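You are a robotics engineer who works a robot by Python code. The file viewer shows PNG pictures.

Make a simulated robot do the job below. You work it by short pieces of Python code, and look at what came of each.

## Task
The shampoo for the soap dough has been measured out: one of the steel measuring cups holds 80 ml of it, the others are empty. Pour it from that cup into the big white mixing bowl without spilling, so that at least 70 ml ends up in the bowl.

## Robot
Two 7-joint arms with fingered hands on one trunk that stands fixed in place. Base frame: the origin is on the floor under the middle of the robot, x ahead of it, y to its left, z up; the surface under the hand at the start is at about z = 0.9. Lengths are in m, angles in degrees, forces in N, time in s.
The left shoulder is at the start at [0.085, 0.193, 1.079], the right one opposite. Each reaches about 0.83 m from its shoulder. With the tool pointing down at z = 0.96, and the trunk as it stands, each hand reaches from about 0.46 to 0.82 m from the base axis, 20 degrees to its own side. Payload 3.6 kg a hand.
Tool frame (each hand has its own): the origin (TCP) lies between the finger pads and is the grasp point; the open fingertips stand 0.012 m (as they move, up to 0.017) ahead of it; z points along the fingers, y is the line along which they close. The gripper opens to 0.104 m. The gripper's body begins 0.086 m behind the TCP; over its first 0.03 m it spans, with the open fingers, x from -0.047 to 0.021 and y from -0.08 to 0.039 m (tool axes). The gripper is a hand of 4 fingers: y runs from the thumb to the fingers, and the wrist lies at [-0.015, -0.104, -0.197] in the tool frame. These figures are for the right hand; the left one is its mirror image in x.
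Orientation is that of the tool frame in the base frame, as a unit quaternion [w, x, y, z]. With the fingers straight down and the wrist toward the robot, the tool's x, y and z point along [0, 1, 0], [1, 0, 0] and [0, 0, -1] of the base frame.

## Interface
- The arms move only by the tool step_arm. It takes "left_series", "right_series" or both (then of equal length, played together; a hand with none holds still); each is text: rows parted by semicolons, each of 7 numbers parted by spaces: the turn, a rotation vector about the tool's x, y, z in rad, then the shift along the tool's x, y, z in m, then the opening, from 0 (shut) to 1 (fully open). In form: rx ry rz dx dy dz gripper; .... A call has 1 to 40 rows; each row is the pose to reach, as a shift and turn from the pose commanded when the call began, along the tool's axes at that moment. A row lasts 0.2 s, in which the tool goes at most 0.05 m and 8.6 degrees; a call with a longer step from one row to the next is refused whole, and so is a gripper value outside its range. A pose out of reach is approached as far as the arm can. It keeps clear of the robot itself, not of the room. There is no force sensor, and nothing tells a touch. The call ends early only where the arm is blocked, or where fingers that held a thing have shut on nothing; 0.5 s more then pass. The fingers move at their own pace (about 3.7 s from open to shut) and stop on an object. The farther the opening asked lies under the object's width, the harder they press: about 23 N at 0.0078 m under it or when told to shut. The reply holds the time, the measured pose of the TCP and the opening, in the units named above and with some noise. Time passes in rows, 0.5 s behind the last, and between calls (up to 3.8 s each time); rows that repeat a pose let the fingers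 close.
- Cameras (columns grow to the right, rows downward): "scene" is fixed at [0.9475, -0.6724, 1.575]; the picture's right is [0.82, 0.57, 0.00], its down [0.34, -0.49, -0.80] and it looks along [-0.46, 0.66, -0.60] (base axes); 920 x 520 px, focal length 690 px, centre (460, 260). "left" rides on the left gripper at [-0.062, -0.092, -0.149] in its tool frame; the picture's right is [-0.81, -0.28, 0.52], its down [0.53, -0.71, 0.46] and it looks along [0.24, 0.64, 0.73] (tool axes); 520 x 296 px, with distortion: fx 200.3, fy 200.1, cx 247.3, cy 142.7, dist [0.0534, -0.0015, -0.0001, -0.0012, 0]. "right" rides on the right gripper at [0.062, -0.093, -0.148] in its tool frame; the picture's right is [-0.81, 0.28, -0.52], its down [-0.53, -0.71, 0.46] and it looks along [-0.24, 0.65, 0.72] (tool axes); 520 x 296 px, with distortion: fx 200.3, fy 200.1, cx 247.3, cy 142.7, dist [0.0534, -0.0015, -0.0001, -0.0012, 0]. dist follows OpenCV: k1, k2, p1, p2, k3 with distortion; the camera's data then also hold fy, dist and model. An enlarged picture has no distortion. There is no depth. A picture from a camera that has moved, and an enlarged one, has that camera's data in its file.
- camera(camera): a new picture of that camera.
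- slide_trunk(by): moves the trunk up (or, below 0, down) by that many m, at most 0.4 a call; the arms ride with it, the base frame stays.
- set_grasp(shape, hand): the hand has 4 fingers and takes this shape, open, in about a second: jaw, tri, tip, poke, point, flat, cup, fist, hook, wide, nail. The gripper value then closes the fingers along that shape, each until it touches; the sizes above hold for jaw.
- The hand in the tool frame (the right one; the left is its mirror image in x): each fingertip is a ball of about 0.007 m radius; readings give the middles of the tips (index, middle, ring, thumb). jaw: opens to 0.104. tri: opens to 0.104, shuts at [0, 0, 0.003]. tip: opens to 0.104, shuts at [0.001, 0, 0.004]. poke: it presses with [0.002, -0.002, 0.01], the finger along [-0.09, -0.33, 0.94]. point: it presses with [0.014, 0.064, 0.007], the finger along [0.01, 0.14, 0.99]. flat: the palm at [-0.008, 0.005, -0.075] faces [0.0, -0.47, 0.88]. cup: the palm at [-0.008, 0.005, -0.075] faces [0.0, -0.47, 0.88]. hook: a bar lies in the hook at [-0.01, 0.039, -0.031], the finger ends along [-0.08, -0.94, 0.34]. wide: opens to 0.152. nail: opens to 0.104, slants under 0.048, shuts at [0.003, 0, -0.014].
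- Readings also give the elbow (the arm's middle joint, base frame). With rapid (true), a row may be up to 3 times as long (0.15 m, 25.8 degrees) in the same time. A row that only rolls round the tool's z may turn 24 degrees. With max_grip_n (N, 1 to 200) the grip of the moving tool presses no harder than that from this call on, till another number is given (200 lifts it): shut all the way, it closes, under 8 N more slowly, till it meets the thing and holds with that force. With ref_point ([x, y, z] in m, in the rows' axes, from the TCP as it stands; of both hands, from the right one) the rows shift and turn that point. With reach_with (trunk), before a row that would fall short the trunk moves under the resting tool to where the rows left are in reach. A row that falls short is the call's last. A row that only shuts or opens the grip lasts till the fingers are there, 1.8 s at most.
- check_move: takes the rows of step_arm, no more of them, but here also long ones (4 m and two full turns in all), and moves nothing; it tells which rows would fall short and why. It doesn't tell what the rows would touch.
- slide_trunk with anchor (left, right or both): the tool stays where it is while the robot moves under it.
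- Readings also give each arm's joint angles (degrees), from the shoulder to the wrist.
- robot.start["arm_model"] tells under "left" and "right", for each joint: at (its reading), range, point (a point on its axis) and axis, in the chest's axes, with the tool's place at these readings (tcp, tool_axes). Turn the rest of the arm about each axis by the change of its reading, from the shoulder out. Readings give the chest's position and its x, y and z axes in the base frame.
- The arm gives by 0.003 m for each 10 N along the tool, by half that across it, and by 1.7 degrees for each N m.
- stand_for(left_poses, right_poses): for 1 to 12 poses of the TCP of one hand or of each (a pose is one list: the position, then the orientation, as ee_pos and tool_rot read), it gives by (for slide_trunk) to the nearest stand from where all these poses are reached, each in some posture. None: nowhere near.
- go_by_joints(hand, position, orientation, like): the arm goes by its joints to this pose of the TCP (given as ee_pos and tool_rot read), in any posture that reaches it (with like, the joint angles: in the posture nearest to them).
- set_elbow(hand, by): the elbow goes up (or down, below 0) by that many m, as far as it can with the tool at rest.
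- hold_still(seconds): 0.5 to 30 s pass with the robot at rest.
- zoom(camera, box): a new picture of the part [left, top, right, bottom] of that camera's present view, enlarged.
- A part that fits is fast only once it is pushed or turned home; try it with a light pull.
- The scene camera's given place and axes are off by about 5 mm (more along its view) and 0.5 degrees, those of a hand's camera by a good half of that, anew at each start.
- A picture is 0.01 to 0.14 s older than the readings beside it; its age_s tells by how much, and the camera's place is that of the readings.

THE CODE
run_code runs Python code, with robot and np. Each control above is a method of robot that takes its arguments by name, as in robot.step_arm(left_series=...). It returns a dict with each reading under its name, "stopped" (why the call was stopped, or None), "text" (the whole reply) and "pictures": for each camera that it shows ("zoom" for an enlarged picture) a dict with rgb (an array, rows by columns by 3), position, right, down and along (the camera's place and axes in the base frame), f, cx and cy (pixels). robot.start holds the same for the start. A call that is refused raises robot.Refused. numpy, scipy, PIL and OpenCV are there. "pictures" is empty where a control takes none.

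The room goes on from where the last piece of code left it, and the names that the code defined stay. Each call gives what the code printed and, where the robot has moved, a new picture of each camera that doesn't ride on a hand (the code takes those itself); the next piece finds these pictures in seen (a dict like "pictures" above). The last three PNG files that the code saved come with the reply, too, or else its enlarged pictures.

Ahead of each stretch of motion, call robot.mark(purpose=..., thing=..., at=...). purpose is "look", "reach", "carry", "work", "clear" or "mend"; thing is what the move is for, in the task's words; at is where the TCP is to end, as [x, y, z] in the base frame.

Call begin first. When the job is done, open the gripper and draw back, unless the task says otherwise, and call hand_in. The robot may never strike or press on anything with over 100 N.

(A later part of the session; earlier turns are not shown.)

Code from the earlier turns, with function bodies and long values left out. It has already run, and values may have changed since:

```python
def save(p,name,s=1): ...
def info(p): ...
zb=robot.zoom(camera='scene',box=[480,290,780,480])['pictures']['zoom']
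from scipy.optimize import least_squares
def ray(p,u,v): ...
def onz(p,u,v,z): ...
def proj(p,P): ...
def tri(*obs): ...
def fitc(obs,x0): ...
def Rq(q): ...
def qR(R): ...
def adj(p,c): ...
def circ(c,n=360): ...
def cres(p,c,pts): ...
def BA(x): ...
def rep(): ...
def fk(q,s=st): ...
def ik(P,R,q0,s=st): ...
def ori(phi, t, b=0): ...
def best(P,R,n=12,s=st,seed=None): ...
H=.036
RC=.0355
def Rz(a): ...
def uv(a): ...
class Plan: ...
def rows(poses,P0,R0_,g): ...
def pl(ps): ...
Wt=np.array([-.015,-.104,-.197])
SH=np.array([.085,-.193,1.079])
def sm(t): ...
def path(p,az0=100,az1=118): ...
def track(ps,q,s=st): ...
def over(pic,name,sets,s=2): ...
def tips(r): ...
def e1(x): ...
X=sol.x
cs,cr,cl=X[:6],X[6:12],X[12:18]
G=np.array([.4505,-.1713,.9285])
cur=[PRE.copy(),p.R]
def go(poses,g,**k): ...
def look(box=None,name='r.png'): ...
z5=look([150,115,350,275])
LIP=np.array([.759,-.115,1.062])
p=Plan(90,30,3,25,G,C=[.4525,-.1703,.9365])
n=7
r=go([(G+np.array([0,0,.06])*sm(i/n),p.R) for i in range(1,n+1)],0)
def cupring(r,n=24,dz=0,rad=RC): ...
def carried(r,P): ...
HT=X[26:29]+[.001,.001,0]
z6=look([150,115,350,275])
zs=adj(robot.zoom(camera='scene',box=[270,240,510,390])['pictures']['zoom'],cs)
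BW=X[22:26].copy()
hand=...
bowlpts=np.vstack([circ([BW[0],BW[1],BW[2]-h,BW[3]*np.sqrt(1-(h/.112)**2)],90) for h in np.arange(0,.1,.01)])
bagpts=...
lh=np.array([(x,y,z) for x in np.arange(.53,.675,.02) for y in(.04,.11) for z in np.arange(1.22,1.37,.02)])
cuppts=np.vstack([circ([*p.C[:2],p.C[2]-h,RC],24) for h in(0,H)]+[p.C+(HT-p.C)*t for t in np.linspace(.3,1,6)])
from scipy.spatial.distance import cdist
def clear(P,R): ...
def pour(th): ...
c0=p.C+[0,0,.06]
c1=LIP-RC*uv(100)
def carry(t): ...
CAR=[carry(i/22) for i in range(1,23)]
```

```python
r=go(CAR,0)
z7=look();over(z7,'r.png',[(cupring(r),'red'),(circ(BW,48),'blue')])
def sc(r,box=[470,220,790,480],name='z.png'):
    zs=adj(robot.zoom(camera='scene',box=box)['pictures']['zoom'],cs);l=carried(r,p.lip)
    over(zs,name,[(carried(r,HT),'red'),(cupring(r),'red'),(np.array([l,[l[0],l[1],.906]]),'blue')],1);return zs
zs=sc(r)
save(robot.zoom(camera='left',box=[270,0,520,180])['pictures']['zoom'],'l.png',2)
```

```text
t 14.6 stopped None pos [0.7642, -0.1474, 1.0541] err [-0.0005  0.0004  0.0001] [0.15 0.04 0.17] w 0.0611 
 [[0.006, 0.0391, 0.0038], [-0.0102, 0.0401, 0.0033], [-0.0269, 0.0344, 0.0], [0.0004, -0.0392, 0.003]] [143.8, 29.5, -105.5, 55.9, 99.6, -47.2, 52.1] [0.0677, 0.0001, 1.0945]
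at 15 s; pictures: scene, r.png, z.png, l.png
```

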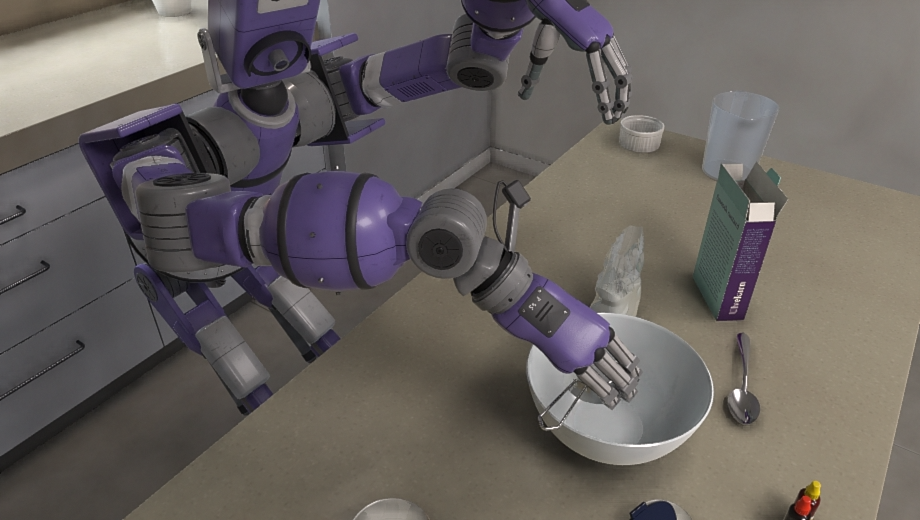

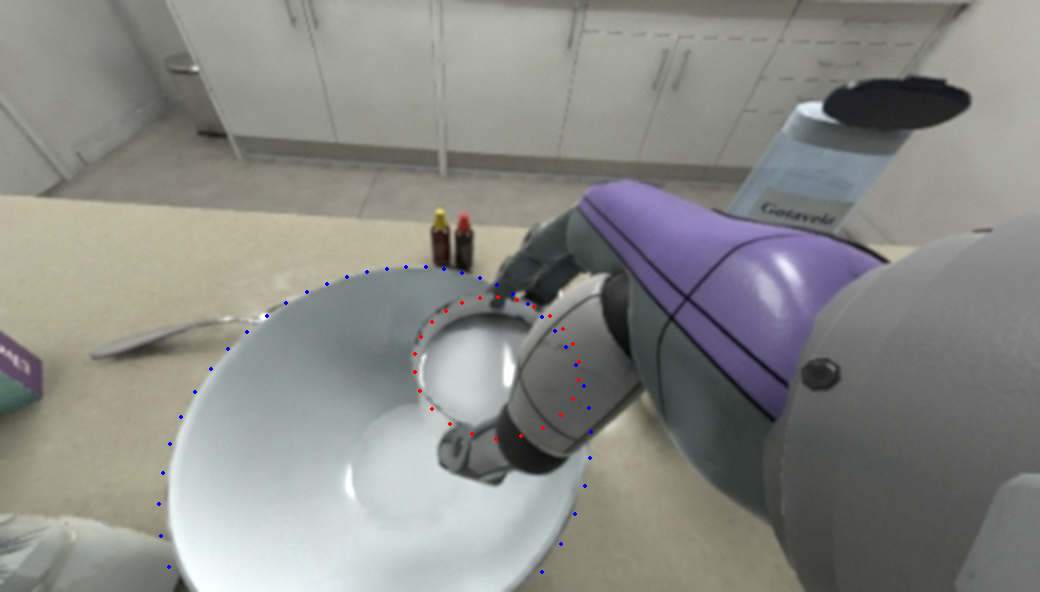

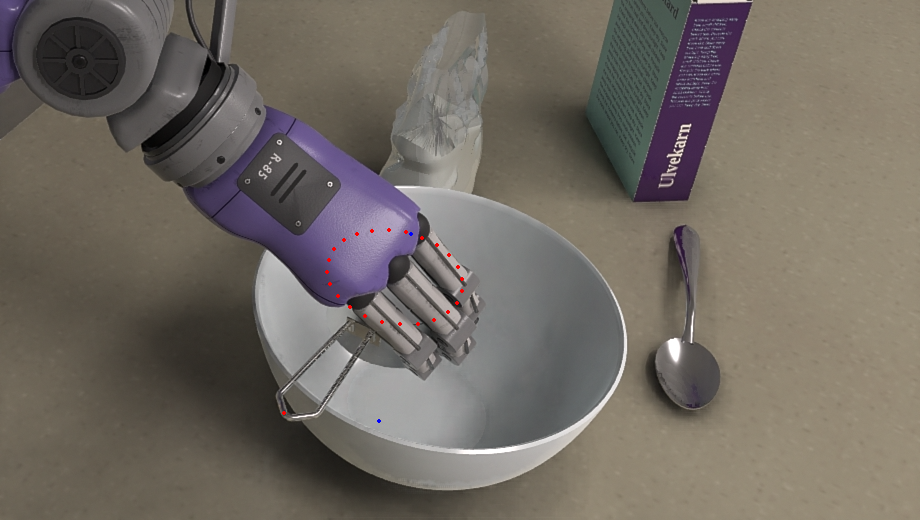

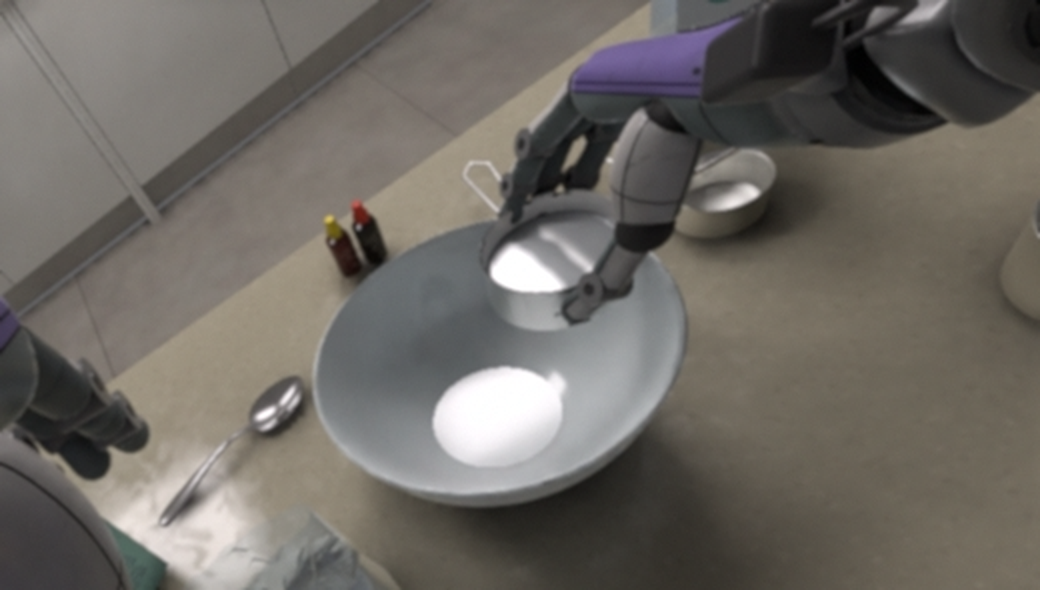

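```python
def pour(th):
    az=100+16*sm(th/105)
    z=np.interp(th,[0,20,50,80,100,120],[1.062,1.052,1.034,1.026,1.030,1.040])
    lip=np.array([.759+.008*sm(th/60),-.115+.002*sm(th/110),z])
    return p.pose(lip,az,th)
for th in range(0,121,15):print(th,clear(*pour(th)))
print(robot.check_move(right_series=rows([pour(t) for t in range(4,121,4)],*cur,0))['text'].split('\n')[0])
robot.mark(purpose='work',thing='pour the shampoo into the big white mixing bowl',at=[float(v) for v in pour(112)[0]])
ths=[2,6,10,14,17.5,20.5]+list(np.arange(23,62,2.))
r=go([pour(t) for t in ths],0)
z8=look();over(z8,'r.png',[(cupring(r),'red')]);zs=sc(r)
save(robot.zoom(camera='left',box=[270,0,520,180])['pictures']['zoom'],'l.png',2)
```

```text
0 [0.037 0.029 0.153 0.157 0.134 0.559]
15 [0.046 0.035 0.155 0.122 0.138 0.556]
30 [0.053 0.039 0.137 0.097 0.135 0.553]
45 [0.052 0.042 0.1   0.091 0.131 0.546]
60 [0.053 0.046 0.068 0.069 0.13  0.534]
75 [0.054 0.05  0.049 0.062 0.131 0.52 ]
90 [0.053 0.058 0.049 0.073 0.112 0.508]
105 [0.041 0.068 0.045 0.098 0.078 0.503]
120 [0.026 0.081 0.032 0.13  0.05  0.503]
every row is in reach
t 20.1 stopped None pos [0.775, -0.1354, 1.0559] err [ 0.0002  0.0002 -0.0004] [ 0.23  0.08 -0.04] w 0.0608 
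 [[0.006, 0.0391, 0.0038], [-0.0116, 0.0393, 0.0041], [-0.0279, 0.0328, 0.0003], [0.0004, -0.0392, 0.003]] [148.7, 16.8, -117.2, 67.2, 53.3, -58.1, 54.0] [0.0677, 0.0001, 1.0944]
at 21 s; pictures: scene, r.png, z.png, l.png
```

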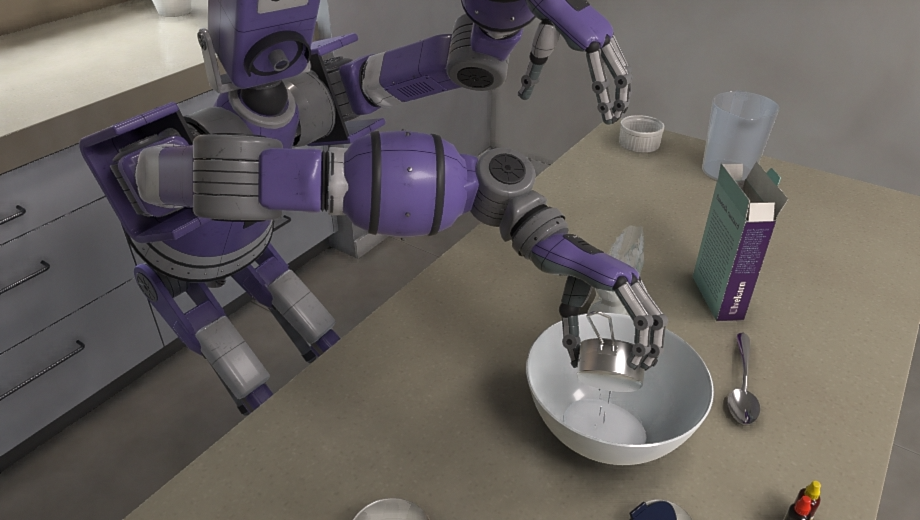

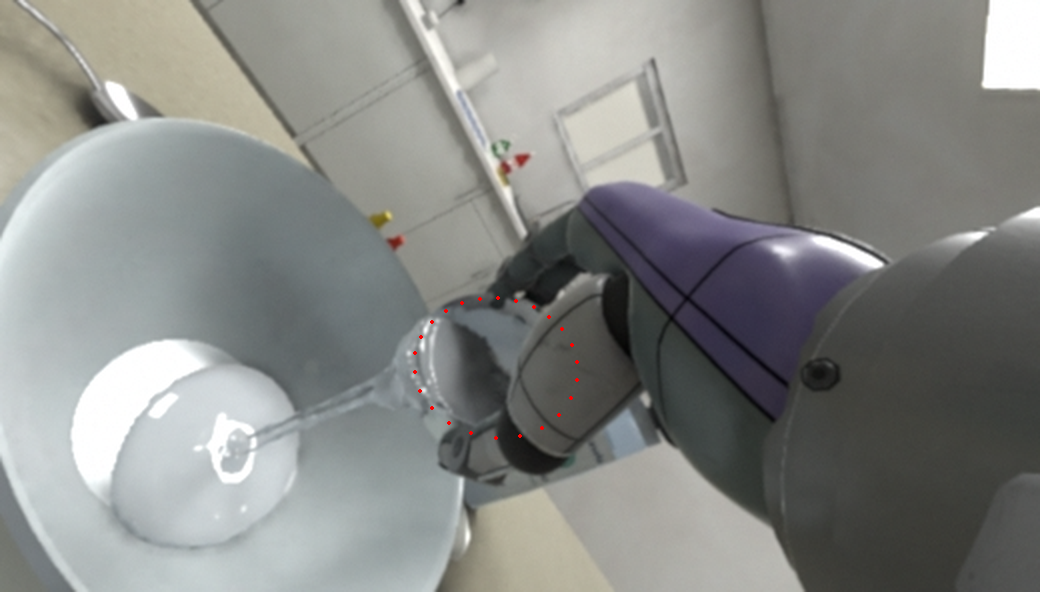

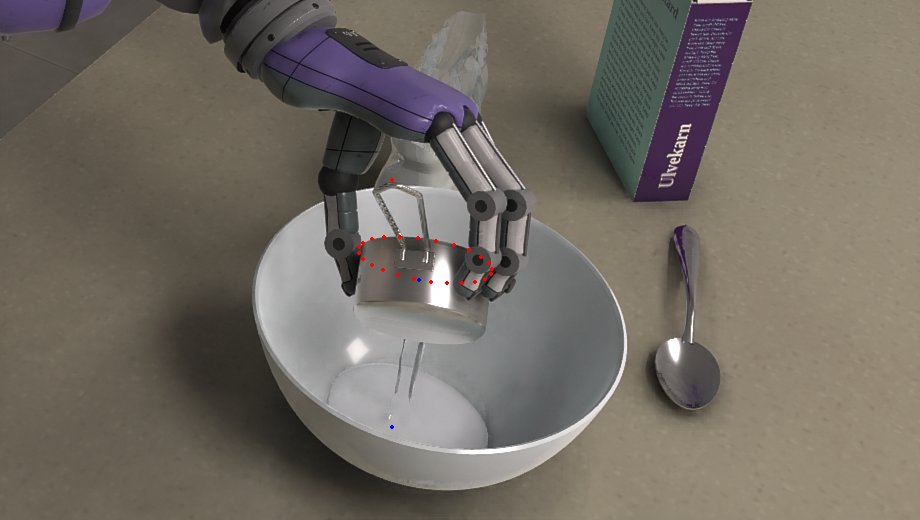

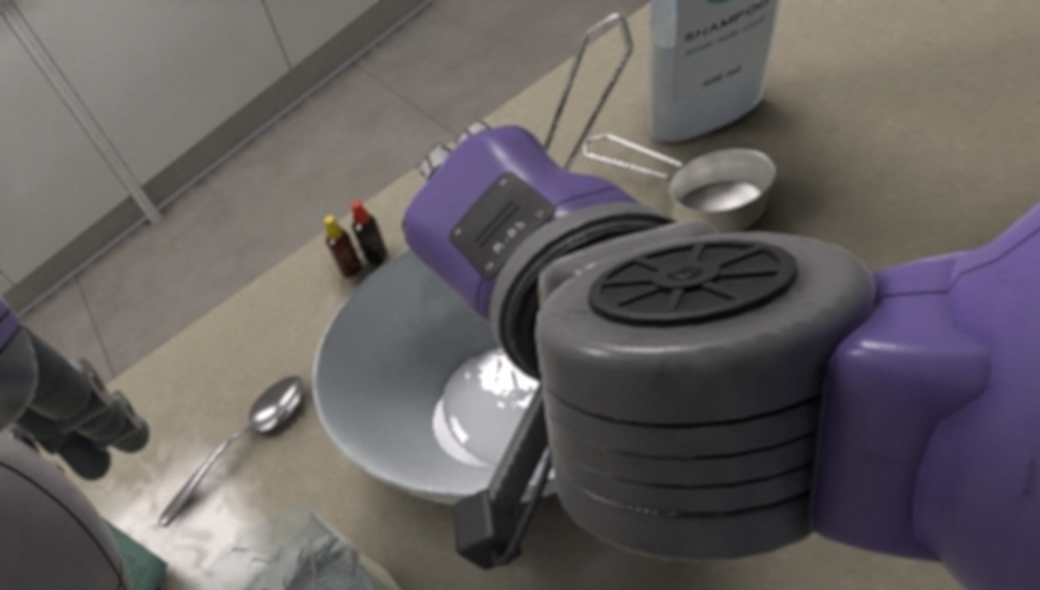

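```python
ths=list(np.arange(63,110,3.))+[110.5,112]
r=go([pour(t) for t in ths],0)
z8=look();zs=sc(r)
z9=look([160,120,330,250],'l.png')
```

```text
t 28.8 stopped None pos [0.7641, -0.1084, 1.0697] err [-0.0006  0.0001 -0.0001] [-0.08 -0.26 -0.09] w 0.0608 
 [[0.006, 0.0391, 0.0038], [-0.0116, 0.0393, 0.0041], [-0.0279, 0.0328, 0.0003], [0.0004, -0.0392, 0.003]] [140.0, 12.6, -121.0, 78.4, 6.9, -77.0, 45.9] [0.0677, -0.0001, 1.0946]
at 29 s; pictures: scene, r.png, z.png, l.png
```

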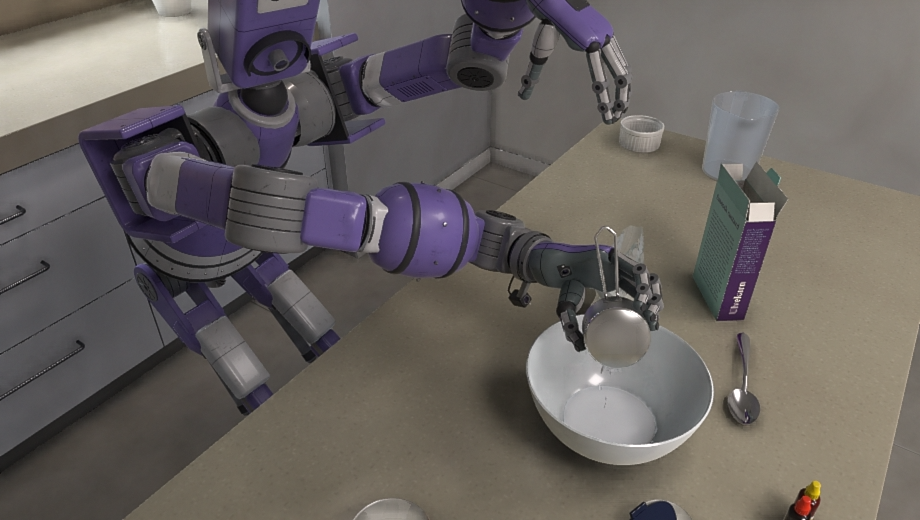

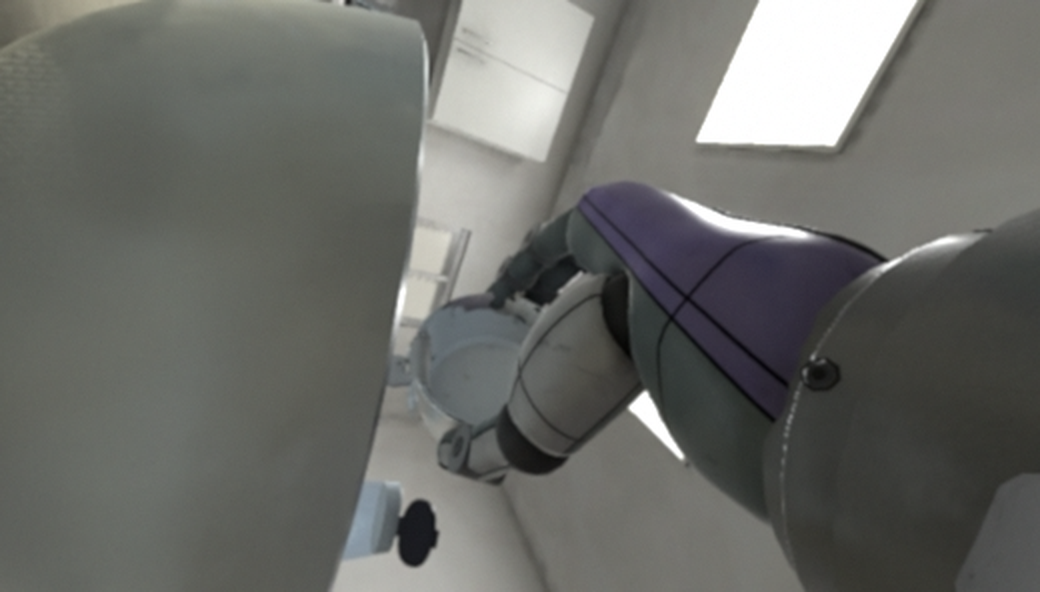

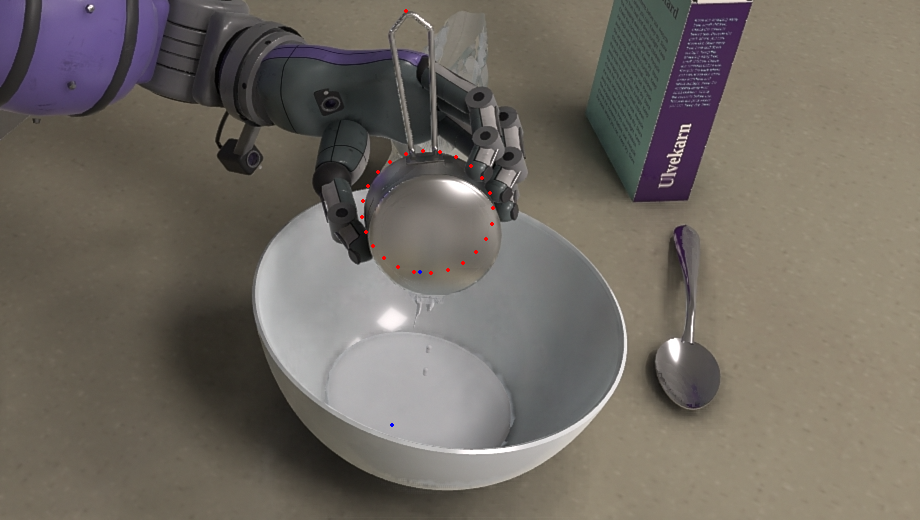

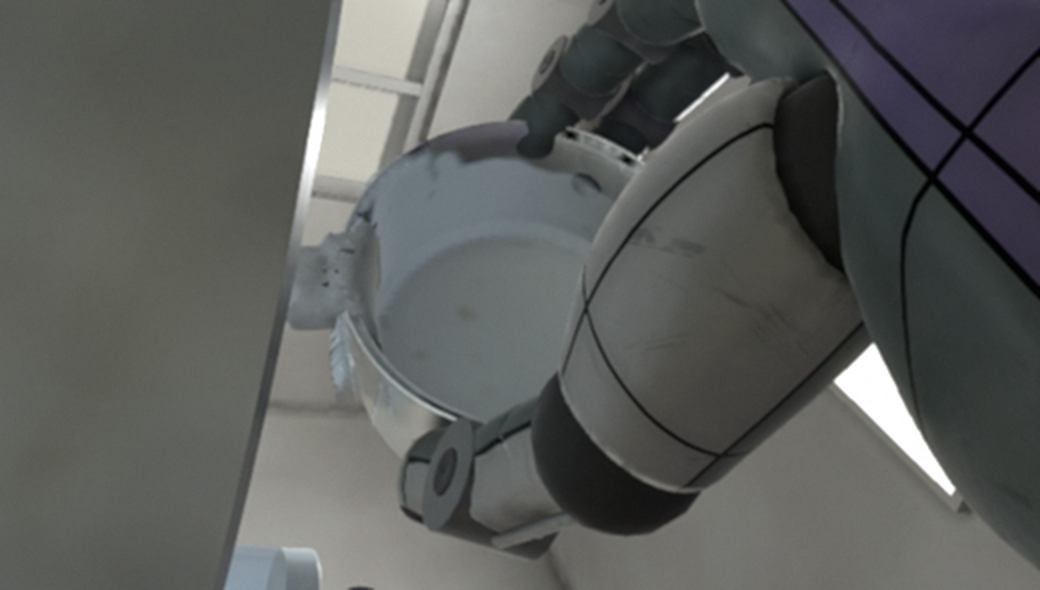

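```python
r=robot.hold_still(seconds=20);print(r['t'],r['right_fingertips'])
zs=adj(robot.zoom(camera='scene',box=[530,340,720,460])['pictures']['zoom'],cs);save(zs,'z.png')
z9=look([180,135,300,230],'l.png')
```

```text
53.2 [[0.006, 0.0391, 0.0038], [-0.0116, 0.0393, 0.0041], [-0.0279, 0.0328, 0.0003], [0.0004, -0.0392, 0.003]]
at 53 s; pictures: scene, z.png, l.png
```

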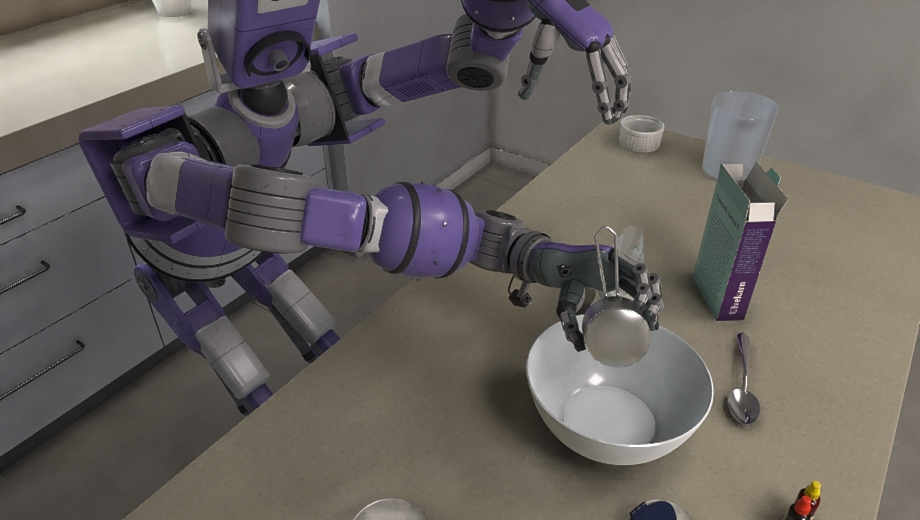

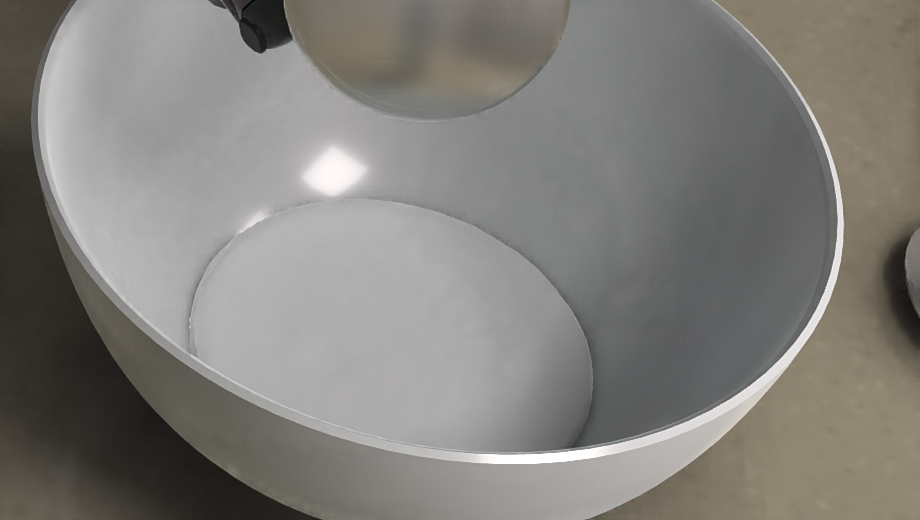

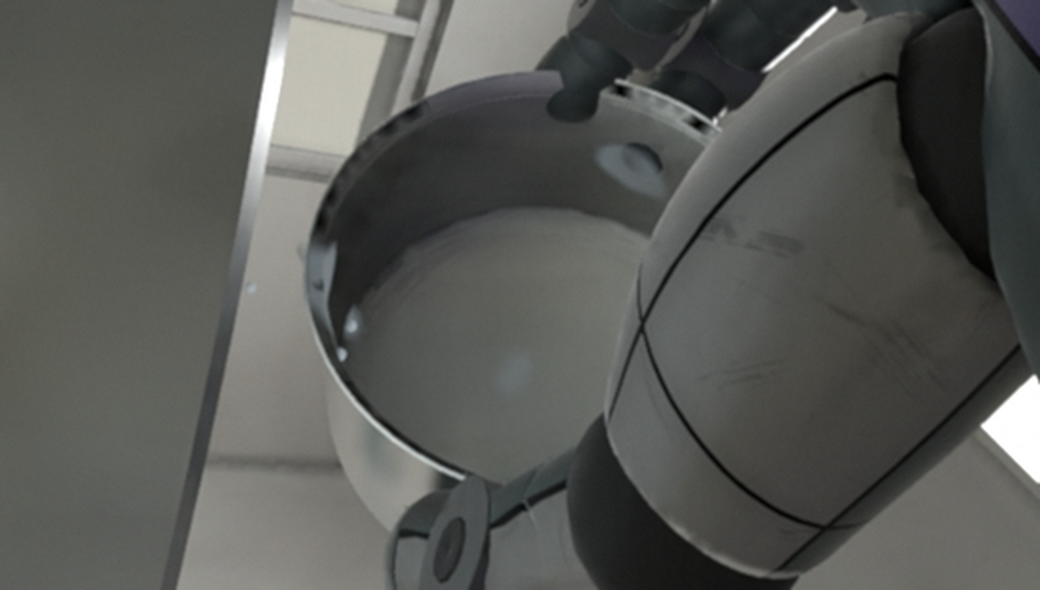

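```python
pool=[(190,320),(205,270),(240,232),(290,207),(350,198),(420,207),(490,235),(550,282),(585,335),(593,380),(583,430)]
floor=[(306,355),(320,320),(355,299),(395,296),(440,308),(478,338),(497,378),(492,408)]
def fitzr(pic,pts):
    s=least_squares(lambda x:np.r_[cres(pic,[BW[0]+x[2],BW[1]+x[3],x[0],x[1]],pts),x[2:]/.0003],[.915,.05,0,0],x_scale=.01);return s.x,np.abs(s.fun).max()
a,ea=fitzr(zs,pool);b,eb=fitzr(adj(zb,cs),floor);print(a,ea,b,eb)
h=a[0]-b[0];print('ml cone',1e6*np.pi*h/3*(a[1]**2+a[1]*b[1]+b[1]**2),'ml round',1e6*np.pi*h/6*(3*a[1]**2+3*b[1]**2+h*h))
z9=look([180,135,300,230],'l.png')
```

```text
[0.9212 0.0562 0.0001 0.    ] 1.0146935110644277 [0.9135 0.0426 0.0004 0.0001] 1.473705446448587
ml cone 59.68159892415817 ml round 60.67799611742309
at 53 s; pictures: l.png
```

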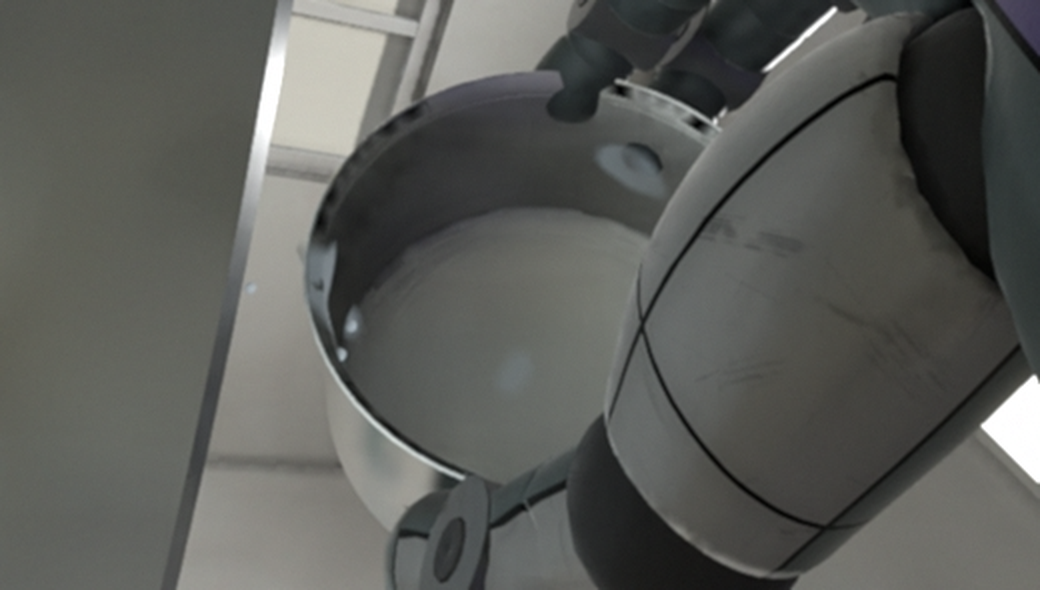

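```python
r=robot.hold_still(seconds=10);print(r['t'],r['right_fingertips'])
zs2=adj(robot.zoom(camera='scene',box=[530,340,720,460])['pictures']['zoom'],cs);over(zs2,'z.png',[(circ([BW[0],BW[1],a[0],a[1]],36),'red')],1)
z9=look([180,135,300,230],'l.png')
```

```text
63.2 [[0.006, 0.0391, 0.0038], [-0.0116, 0.0393, 0.0041], [-0.0279, 0.0328, 0.0003], [0.0004, -0.0392, 0.003]]
at 63 s; pictures: scene, z.png, l.png
```

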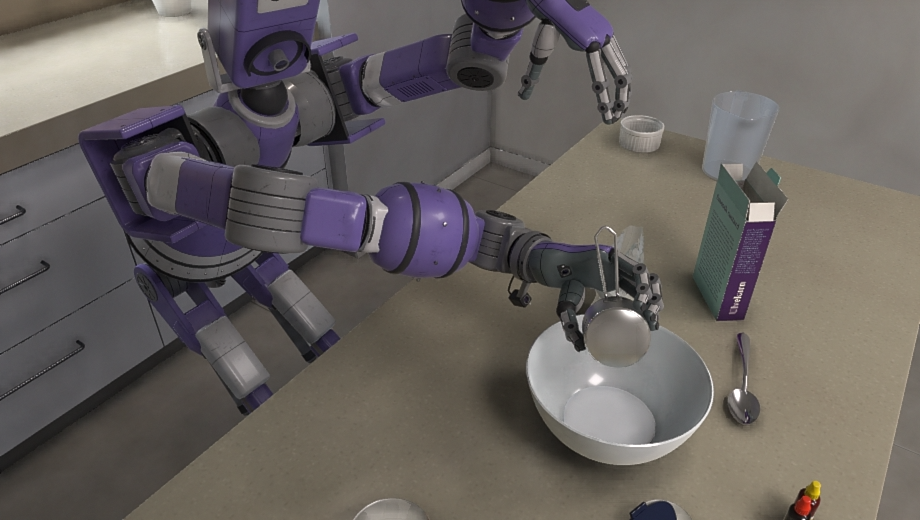

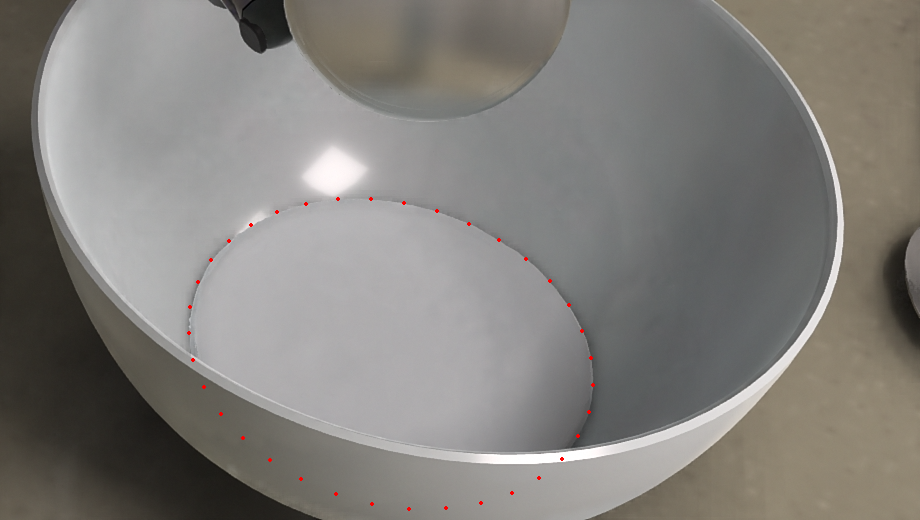

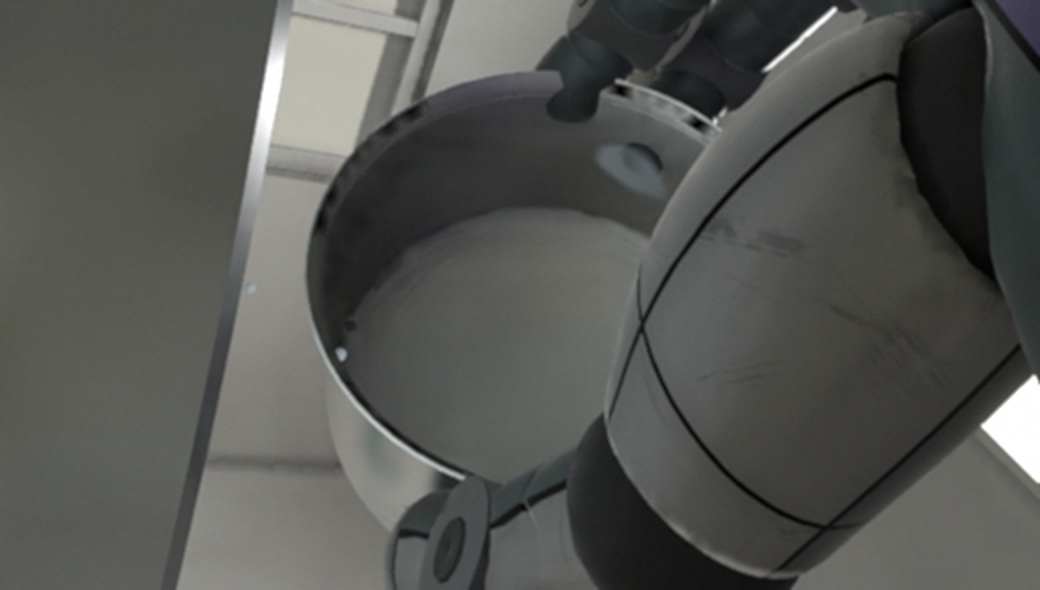

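```python
robot.mark(purpose='work',thing='turn the emptied measuring cup upright over the mixing bowl',at=[float(v) for v in pour(0)[0]])
n=22
BACK=[pour(112*(1-sm(i/n))) for i in range(1,n+1)]
print(robot.check_move(right_series=rows(BACK+[carry(1-i/10) for i in range(1,11)]+[(G,p.R)],*cur,0))['text'].split('\n')[0])
r=go(BACK,0)
z9=look([150,115,350,275]);over(z9,'r.png',[(cupring(r),'red')]);zs=sc(r)
zl=adj(robot.zoom(camera='left',box=[285,45,425,165])['pictures']['zoom'],cl);save(zl,'l.png',2)
```

```text
every row is in reach
t 67.9 stopped None pos [0.764, -0.1476, 1.054] err [-0.0007  0.0002  0.    ] [ 0.12 -0.16  0.28] w 0.0608 
 [[0.006, 0.0391, 0.0038], [-0.0116, 0.0393, 0.0041], [-0.0279, 0.0328, 0.0003], [0.0004, -0.0392, 0.003]] [130.4, 29.5, -75.2, 55.8, 76.8, -59.9, 51.5] [0.0686, -0.0, 1.0932]
at 68 s; pictures: scene, r.png, z.png, l.png
```

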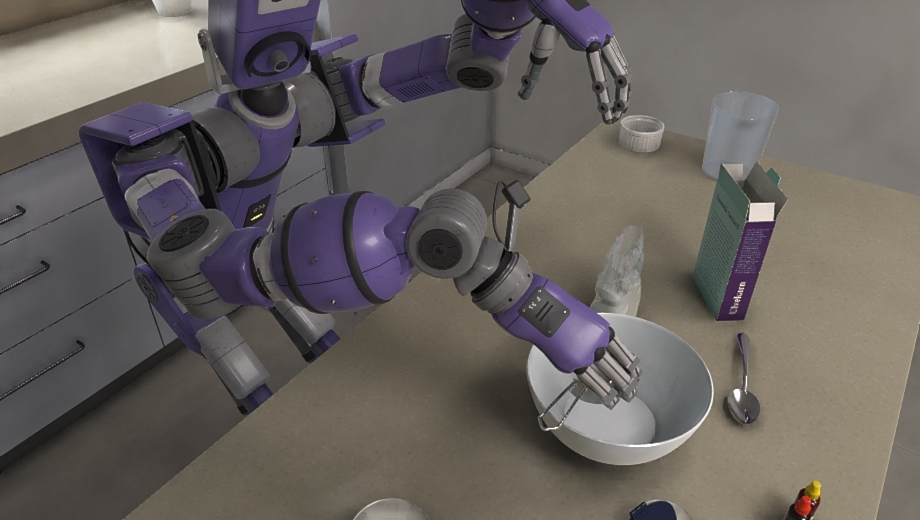

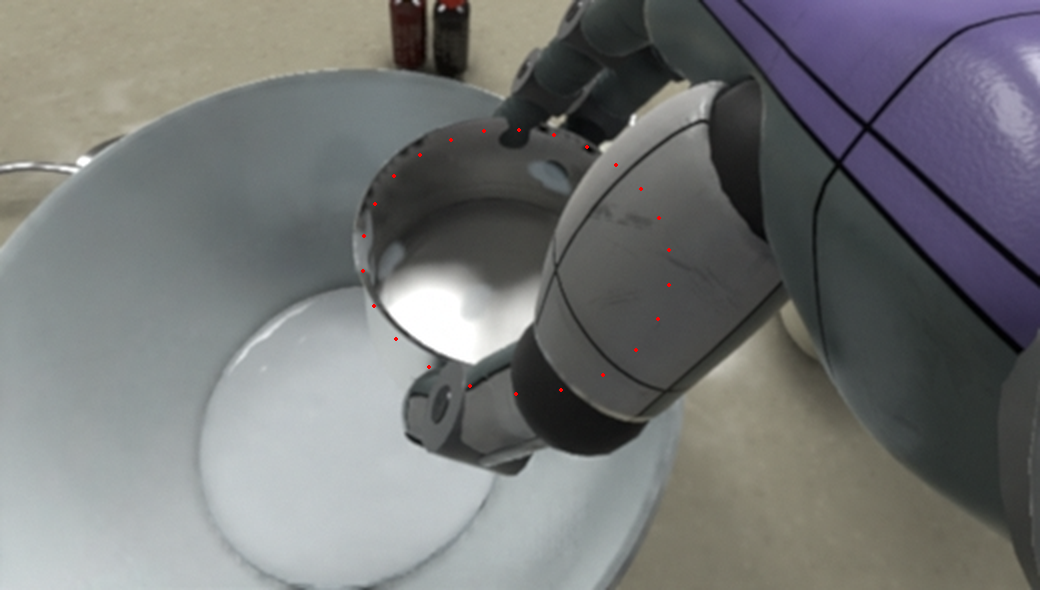

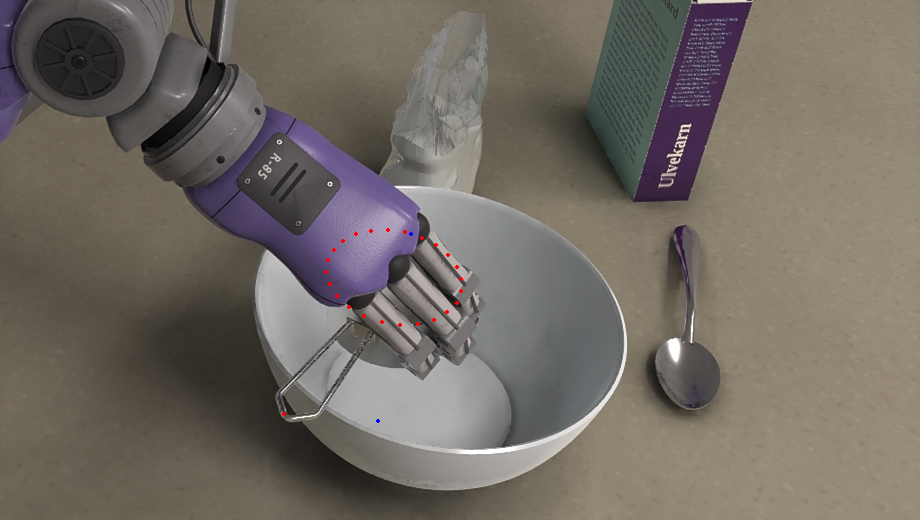

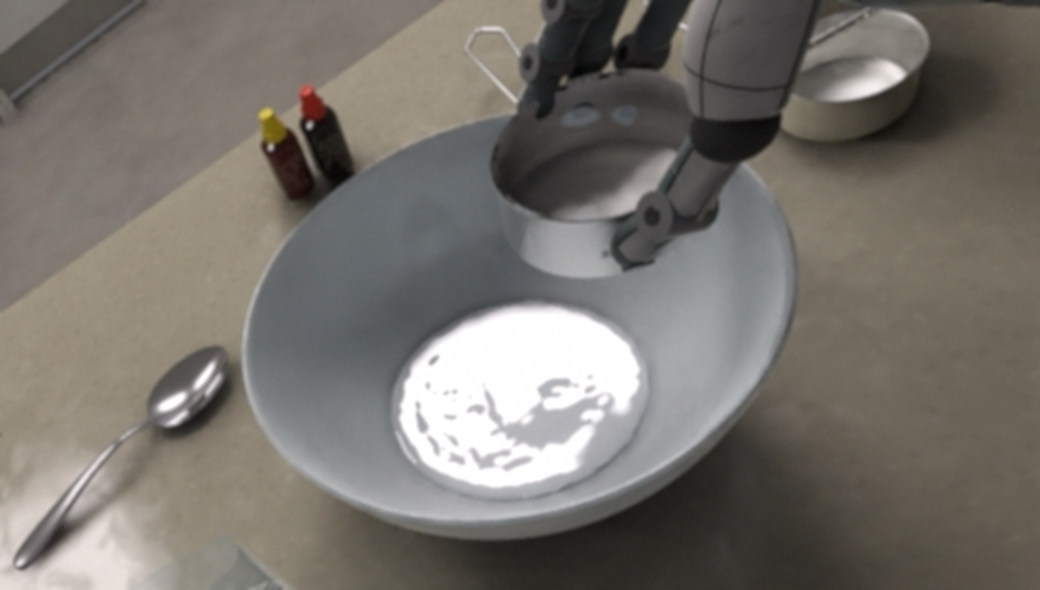

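```python
def back(t):
    s=sm(t/.82);az=100+(p.lipaz-100)*s
    cE=p.C+[0,0,.0003]
    c=c1+(cE-c1)*s;c[2]=c1[2]+(cE[2]-c1[2])*sm((t-.42)/.58)
    return p.pose(c+RC*uv(az),az,0)
n=26
RET=[back(i/n) for i in range(1,n)]+[back(.985),back(1)]
print(np.array([clear(*q) for q in RET]).min(0))
q=np.array(r['right_joint angles']);els=[]
for P,R in RET[::2]:
    q,e=ik(P,R,q,r);els.append(fk(q,r)[2][3])
print(q.round(),np.array(els)[[0,5,-1]])
txt=robot.check_move(right_series=rows(RET,*cur,0))['text'];print(txt)
if txt.startswith('every row') and np.array(els)[:,2].min()>.99:
    robot.mark(purpose='carry',thing='emptied steel measuring cup back to its place',at=[float(v) for v in RET[-1][0]])
    r=go(RET,0);print(r['right_elbow'])
    z9=look([150,115,350,275]);over(z9,'r.png',[(circ(X[18:22],24),'red')])
    zs=adj(robot.zoom(camera='scene',box=[270,270,510,420])['pictures']['zoom'],cs);over(zs,'z.png',[(X[26:29],'red')],1)
```

```text
[0.031 0.023 0.149 0.158 0.009 0.486]
[ 104.   47.  -58.   84.  124. -101.  -38.] [[ 0.3671 -0.3234  1.123 ]
 [ 0.3315 -0.3863  1.089 ]
 [ 0.3075 -0.4044  1.0194]]
every row is in reach
right fingertips at the last pose, as now bent (base frame): [[0.443, -0.132, 0.93], [0.458, -0.132, 0.922], [0.475, -0.138, 0.917], [0.449, -0.21, 0.924]]
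t 73.8 stopped None pos [0.4502, -0.1723, 0.929] err [-0.0003 -0.001   0.0002] [-0.02 -0.2   0.03] w 0.0608 
 [[0.006, 0.0391, 0.0038], [-0.0116, 0.0393, 0.0041], [-0.0279, 0.0328, 0.0003], [0.0004, -0.0392, 0.003]] [105.3, 47.7, -60.5, 83.8, 125.4, -99.7, -38.3] [0.0684, -0.0, 1.0933]
[0.3072, -0.4079, 1.0212]
at 74 s; pictures: scene, r.png, z.png
```

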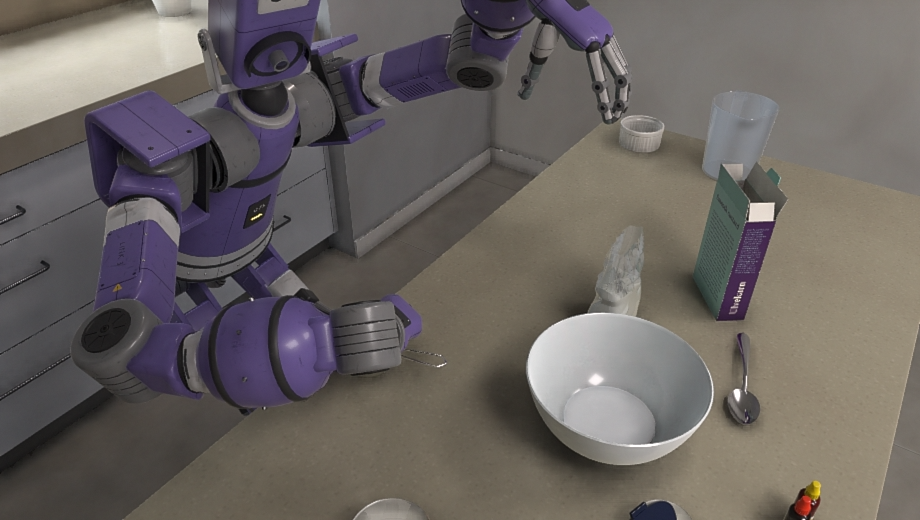

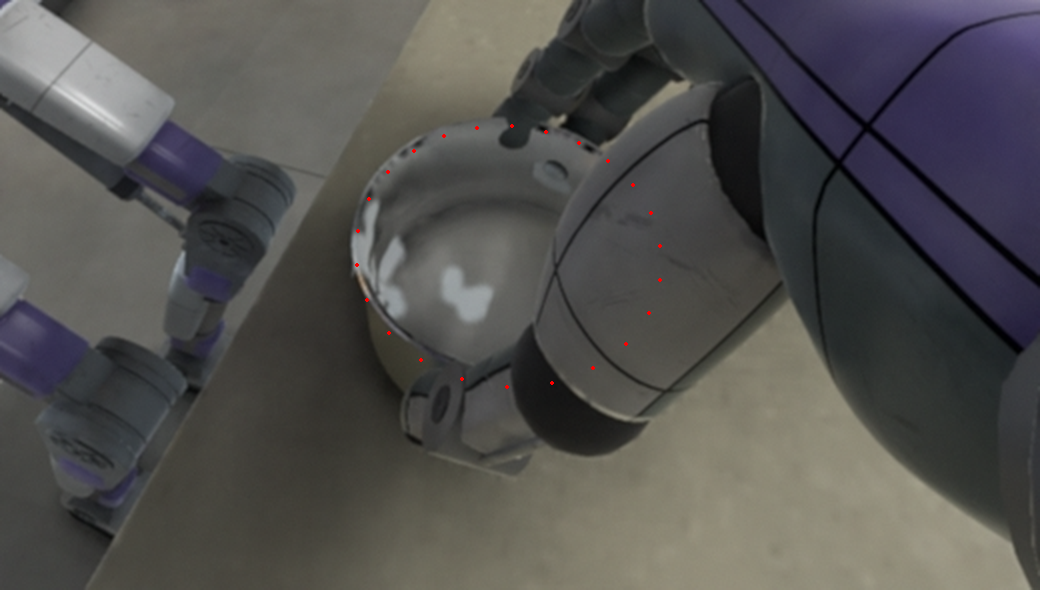

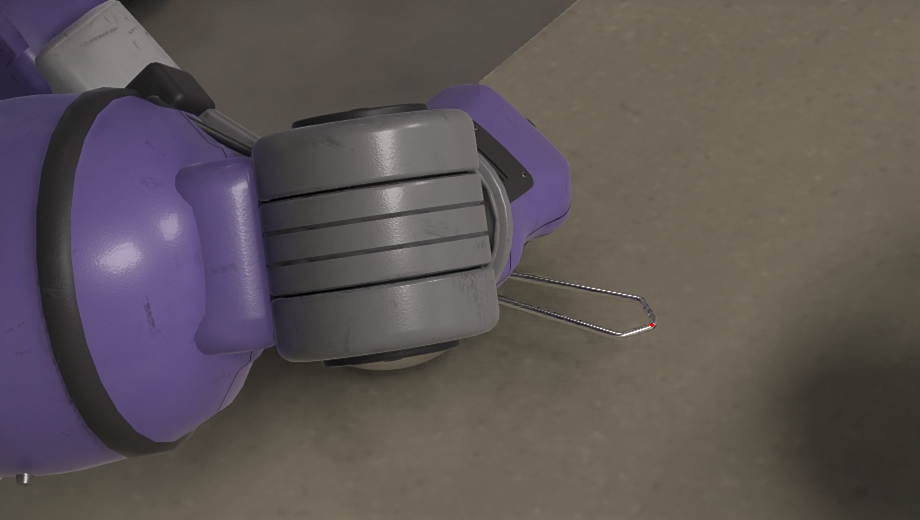

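```python
END=np.array([.46,-.20,1.12]);P0=cur[0].copy()
n=10
UP=[(P0+(END-P0)*np.array([sm((i/n-.3)/.7),sm((i/n-.3)/.7),sm(i/n)]),ori(90-25*sm((i/n-.3)/.7),-30+18*sm((i/n-.3)/.7),3)) for i in range(1,n+1)]
txt=robot.check_move(right_series=rows(UP,*cur,1))['text'];print(txt)
robot.mark(purpose='clear',thing='emptied steel measuring cup',at=[float(v) for v in END])
r=go([(P0,cur[1])],1)
if r['right_gripper_width']>.095 and txt.startswith('every row'): r=go(UP,1)
z9=look()
zs=adj(robot.zoom(camera='scene',box=[320,300,470,400])['pictures']['zoom'],cs);over(zs,'z.png',[(X[26:29],'red'),(circ(X[18:22],24),'red')],1)
save(robot.zoom(camera='scene',box=[330,270,780,520])['pictures']['zoom'],'l.png')
```

```text
every row is in reach
right fingertips at the last pose, as now bent (base frame): [[0.47, -0.162, 1.119], [0.485, -0.169, 1.116], [0.499, -0.181, 1.116], [0.443, -0.235, 1.115]]
t 75.9 stopped None pos [0.4503, -0.1715, 0.9283] err [-0.0002 -0.0002 -0.0005] [-0.05 -0.2  -0.08] w 0.0979 
 [[0.0061, 0.0587, 0.0031], [-0.0114, 0.0593, 0.0035], [-0.028, 0.0595, -0.0002], [0.0, -0.0595, 0.0011]] [105.2, 47.7, -60.5, 83.9, 125.3, -99.7, -38.3] [0.0685, -0.0, 1.0933]
t 78.3 stopped None pos [0.4607, -0.2003, 1.1208] err [ 0.0007 -0.0003  0.0008] [-0.09  0.22 -0.15] w 0.0979 
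 [[0.0061, 0.0587, 0.0031], [-0.0114, 0.0593, 0.0035], [-0.028, 0.0595, -0.0002], [0.0, -0.0595, 0.0011]] [127.5, 56.0, -51.8, 92.0, 120.5, -96.8, -11.3] [0.0686, 0.0001, 1.0927]
at 79 s; pictures: scene, r.png, z.png, l.png
```

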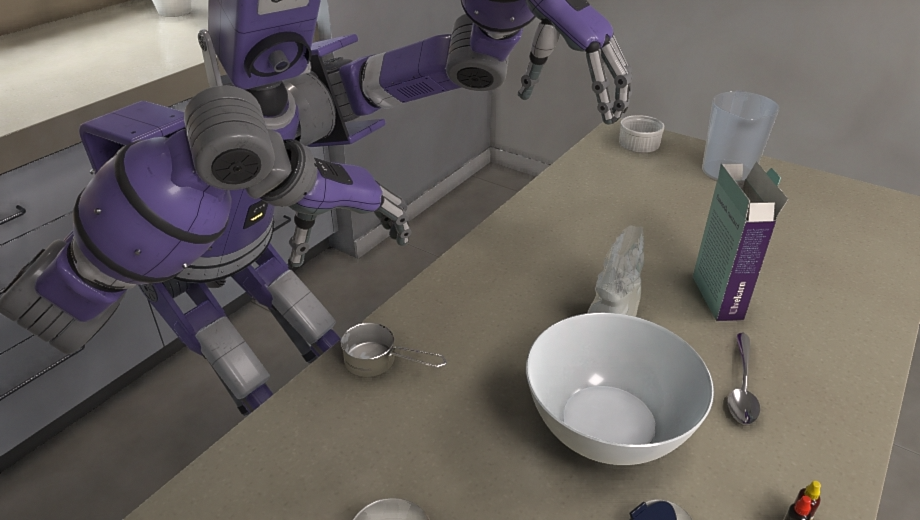

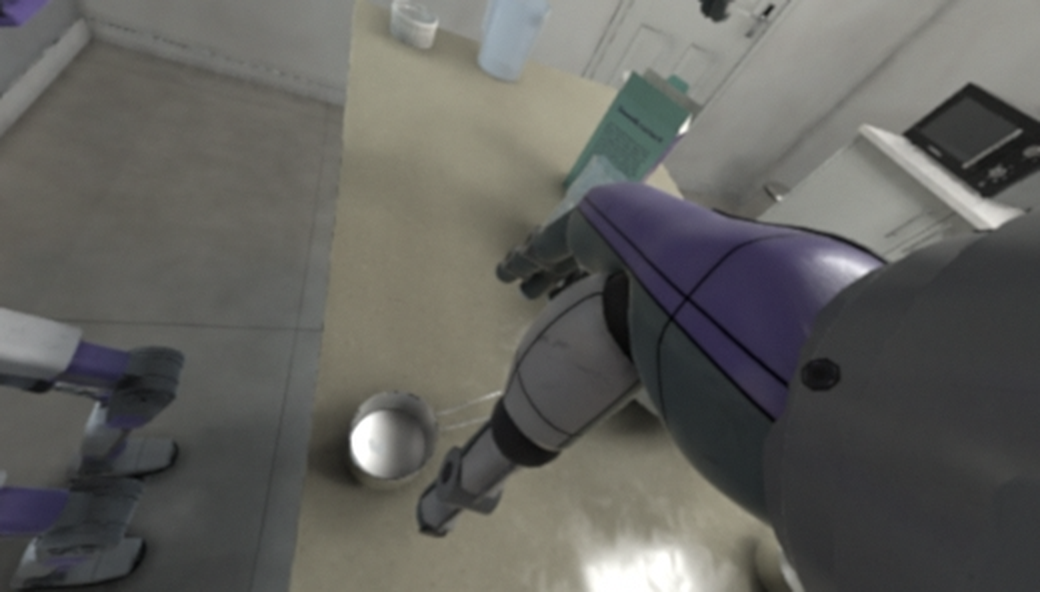

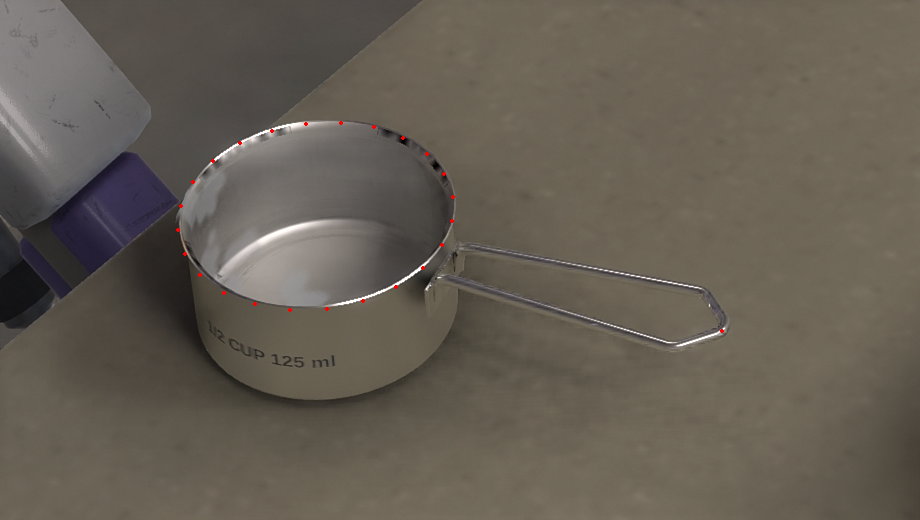

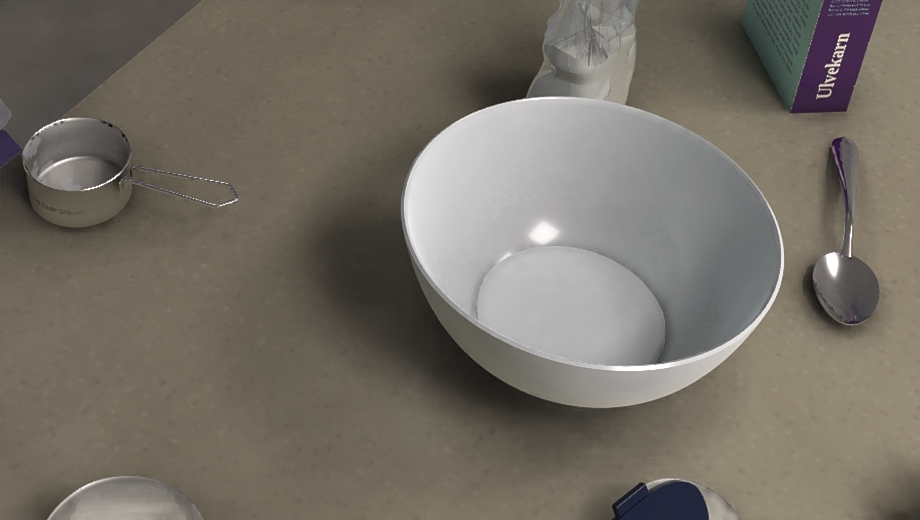

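Request:
hand_in()

```text
Handed in.
```

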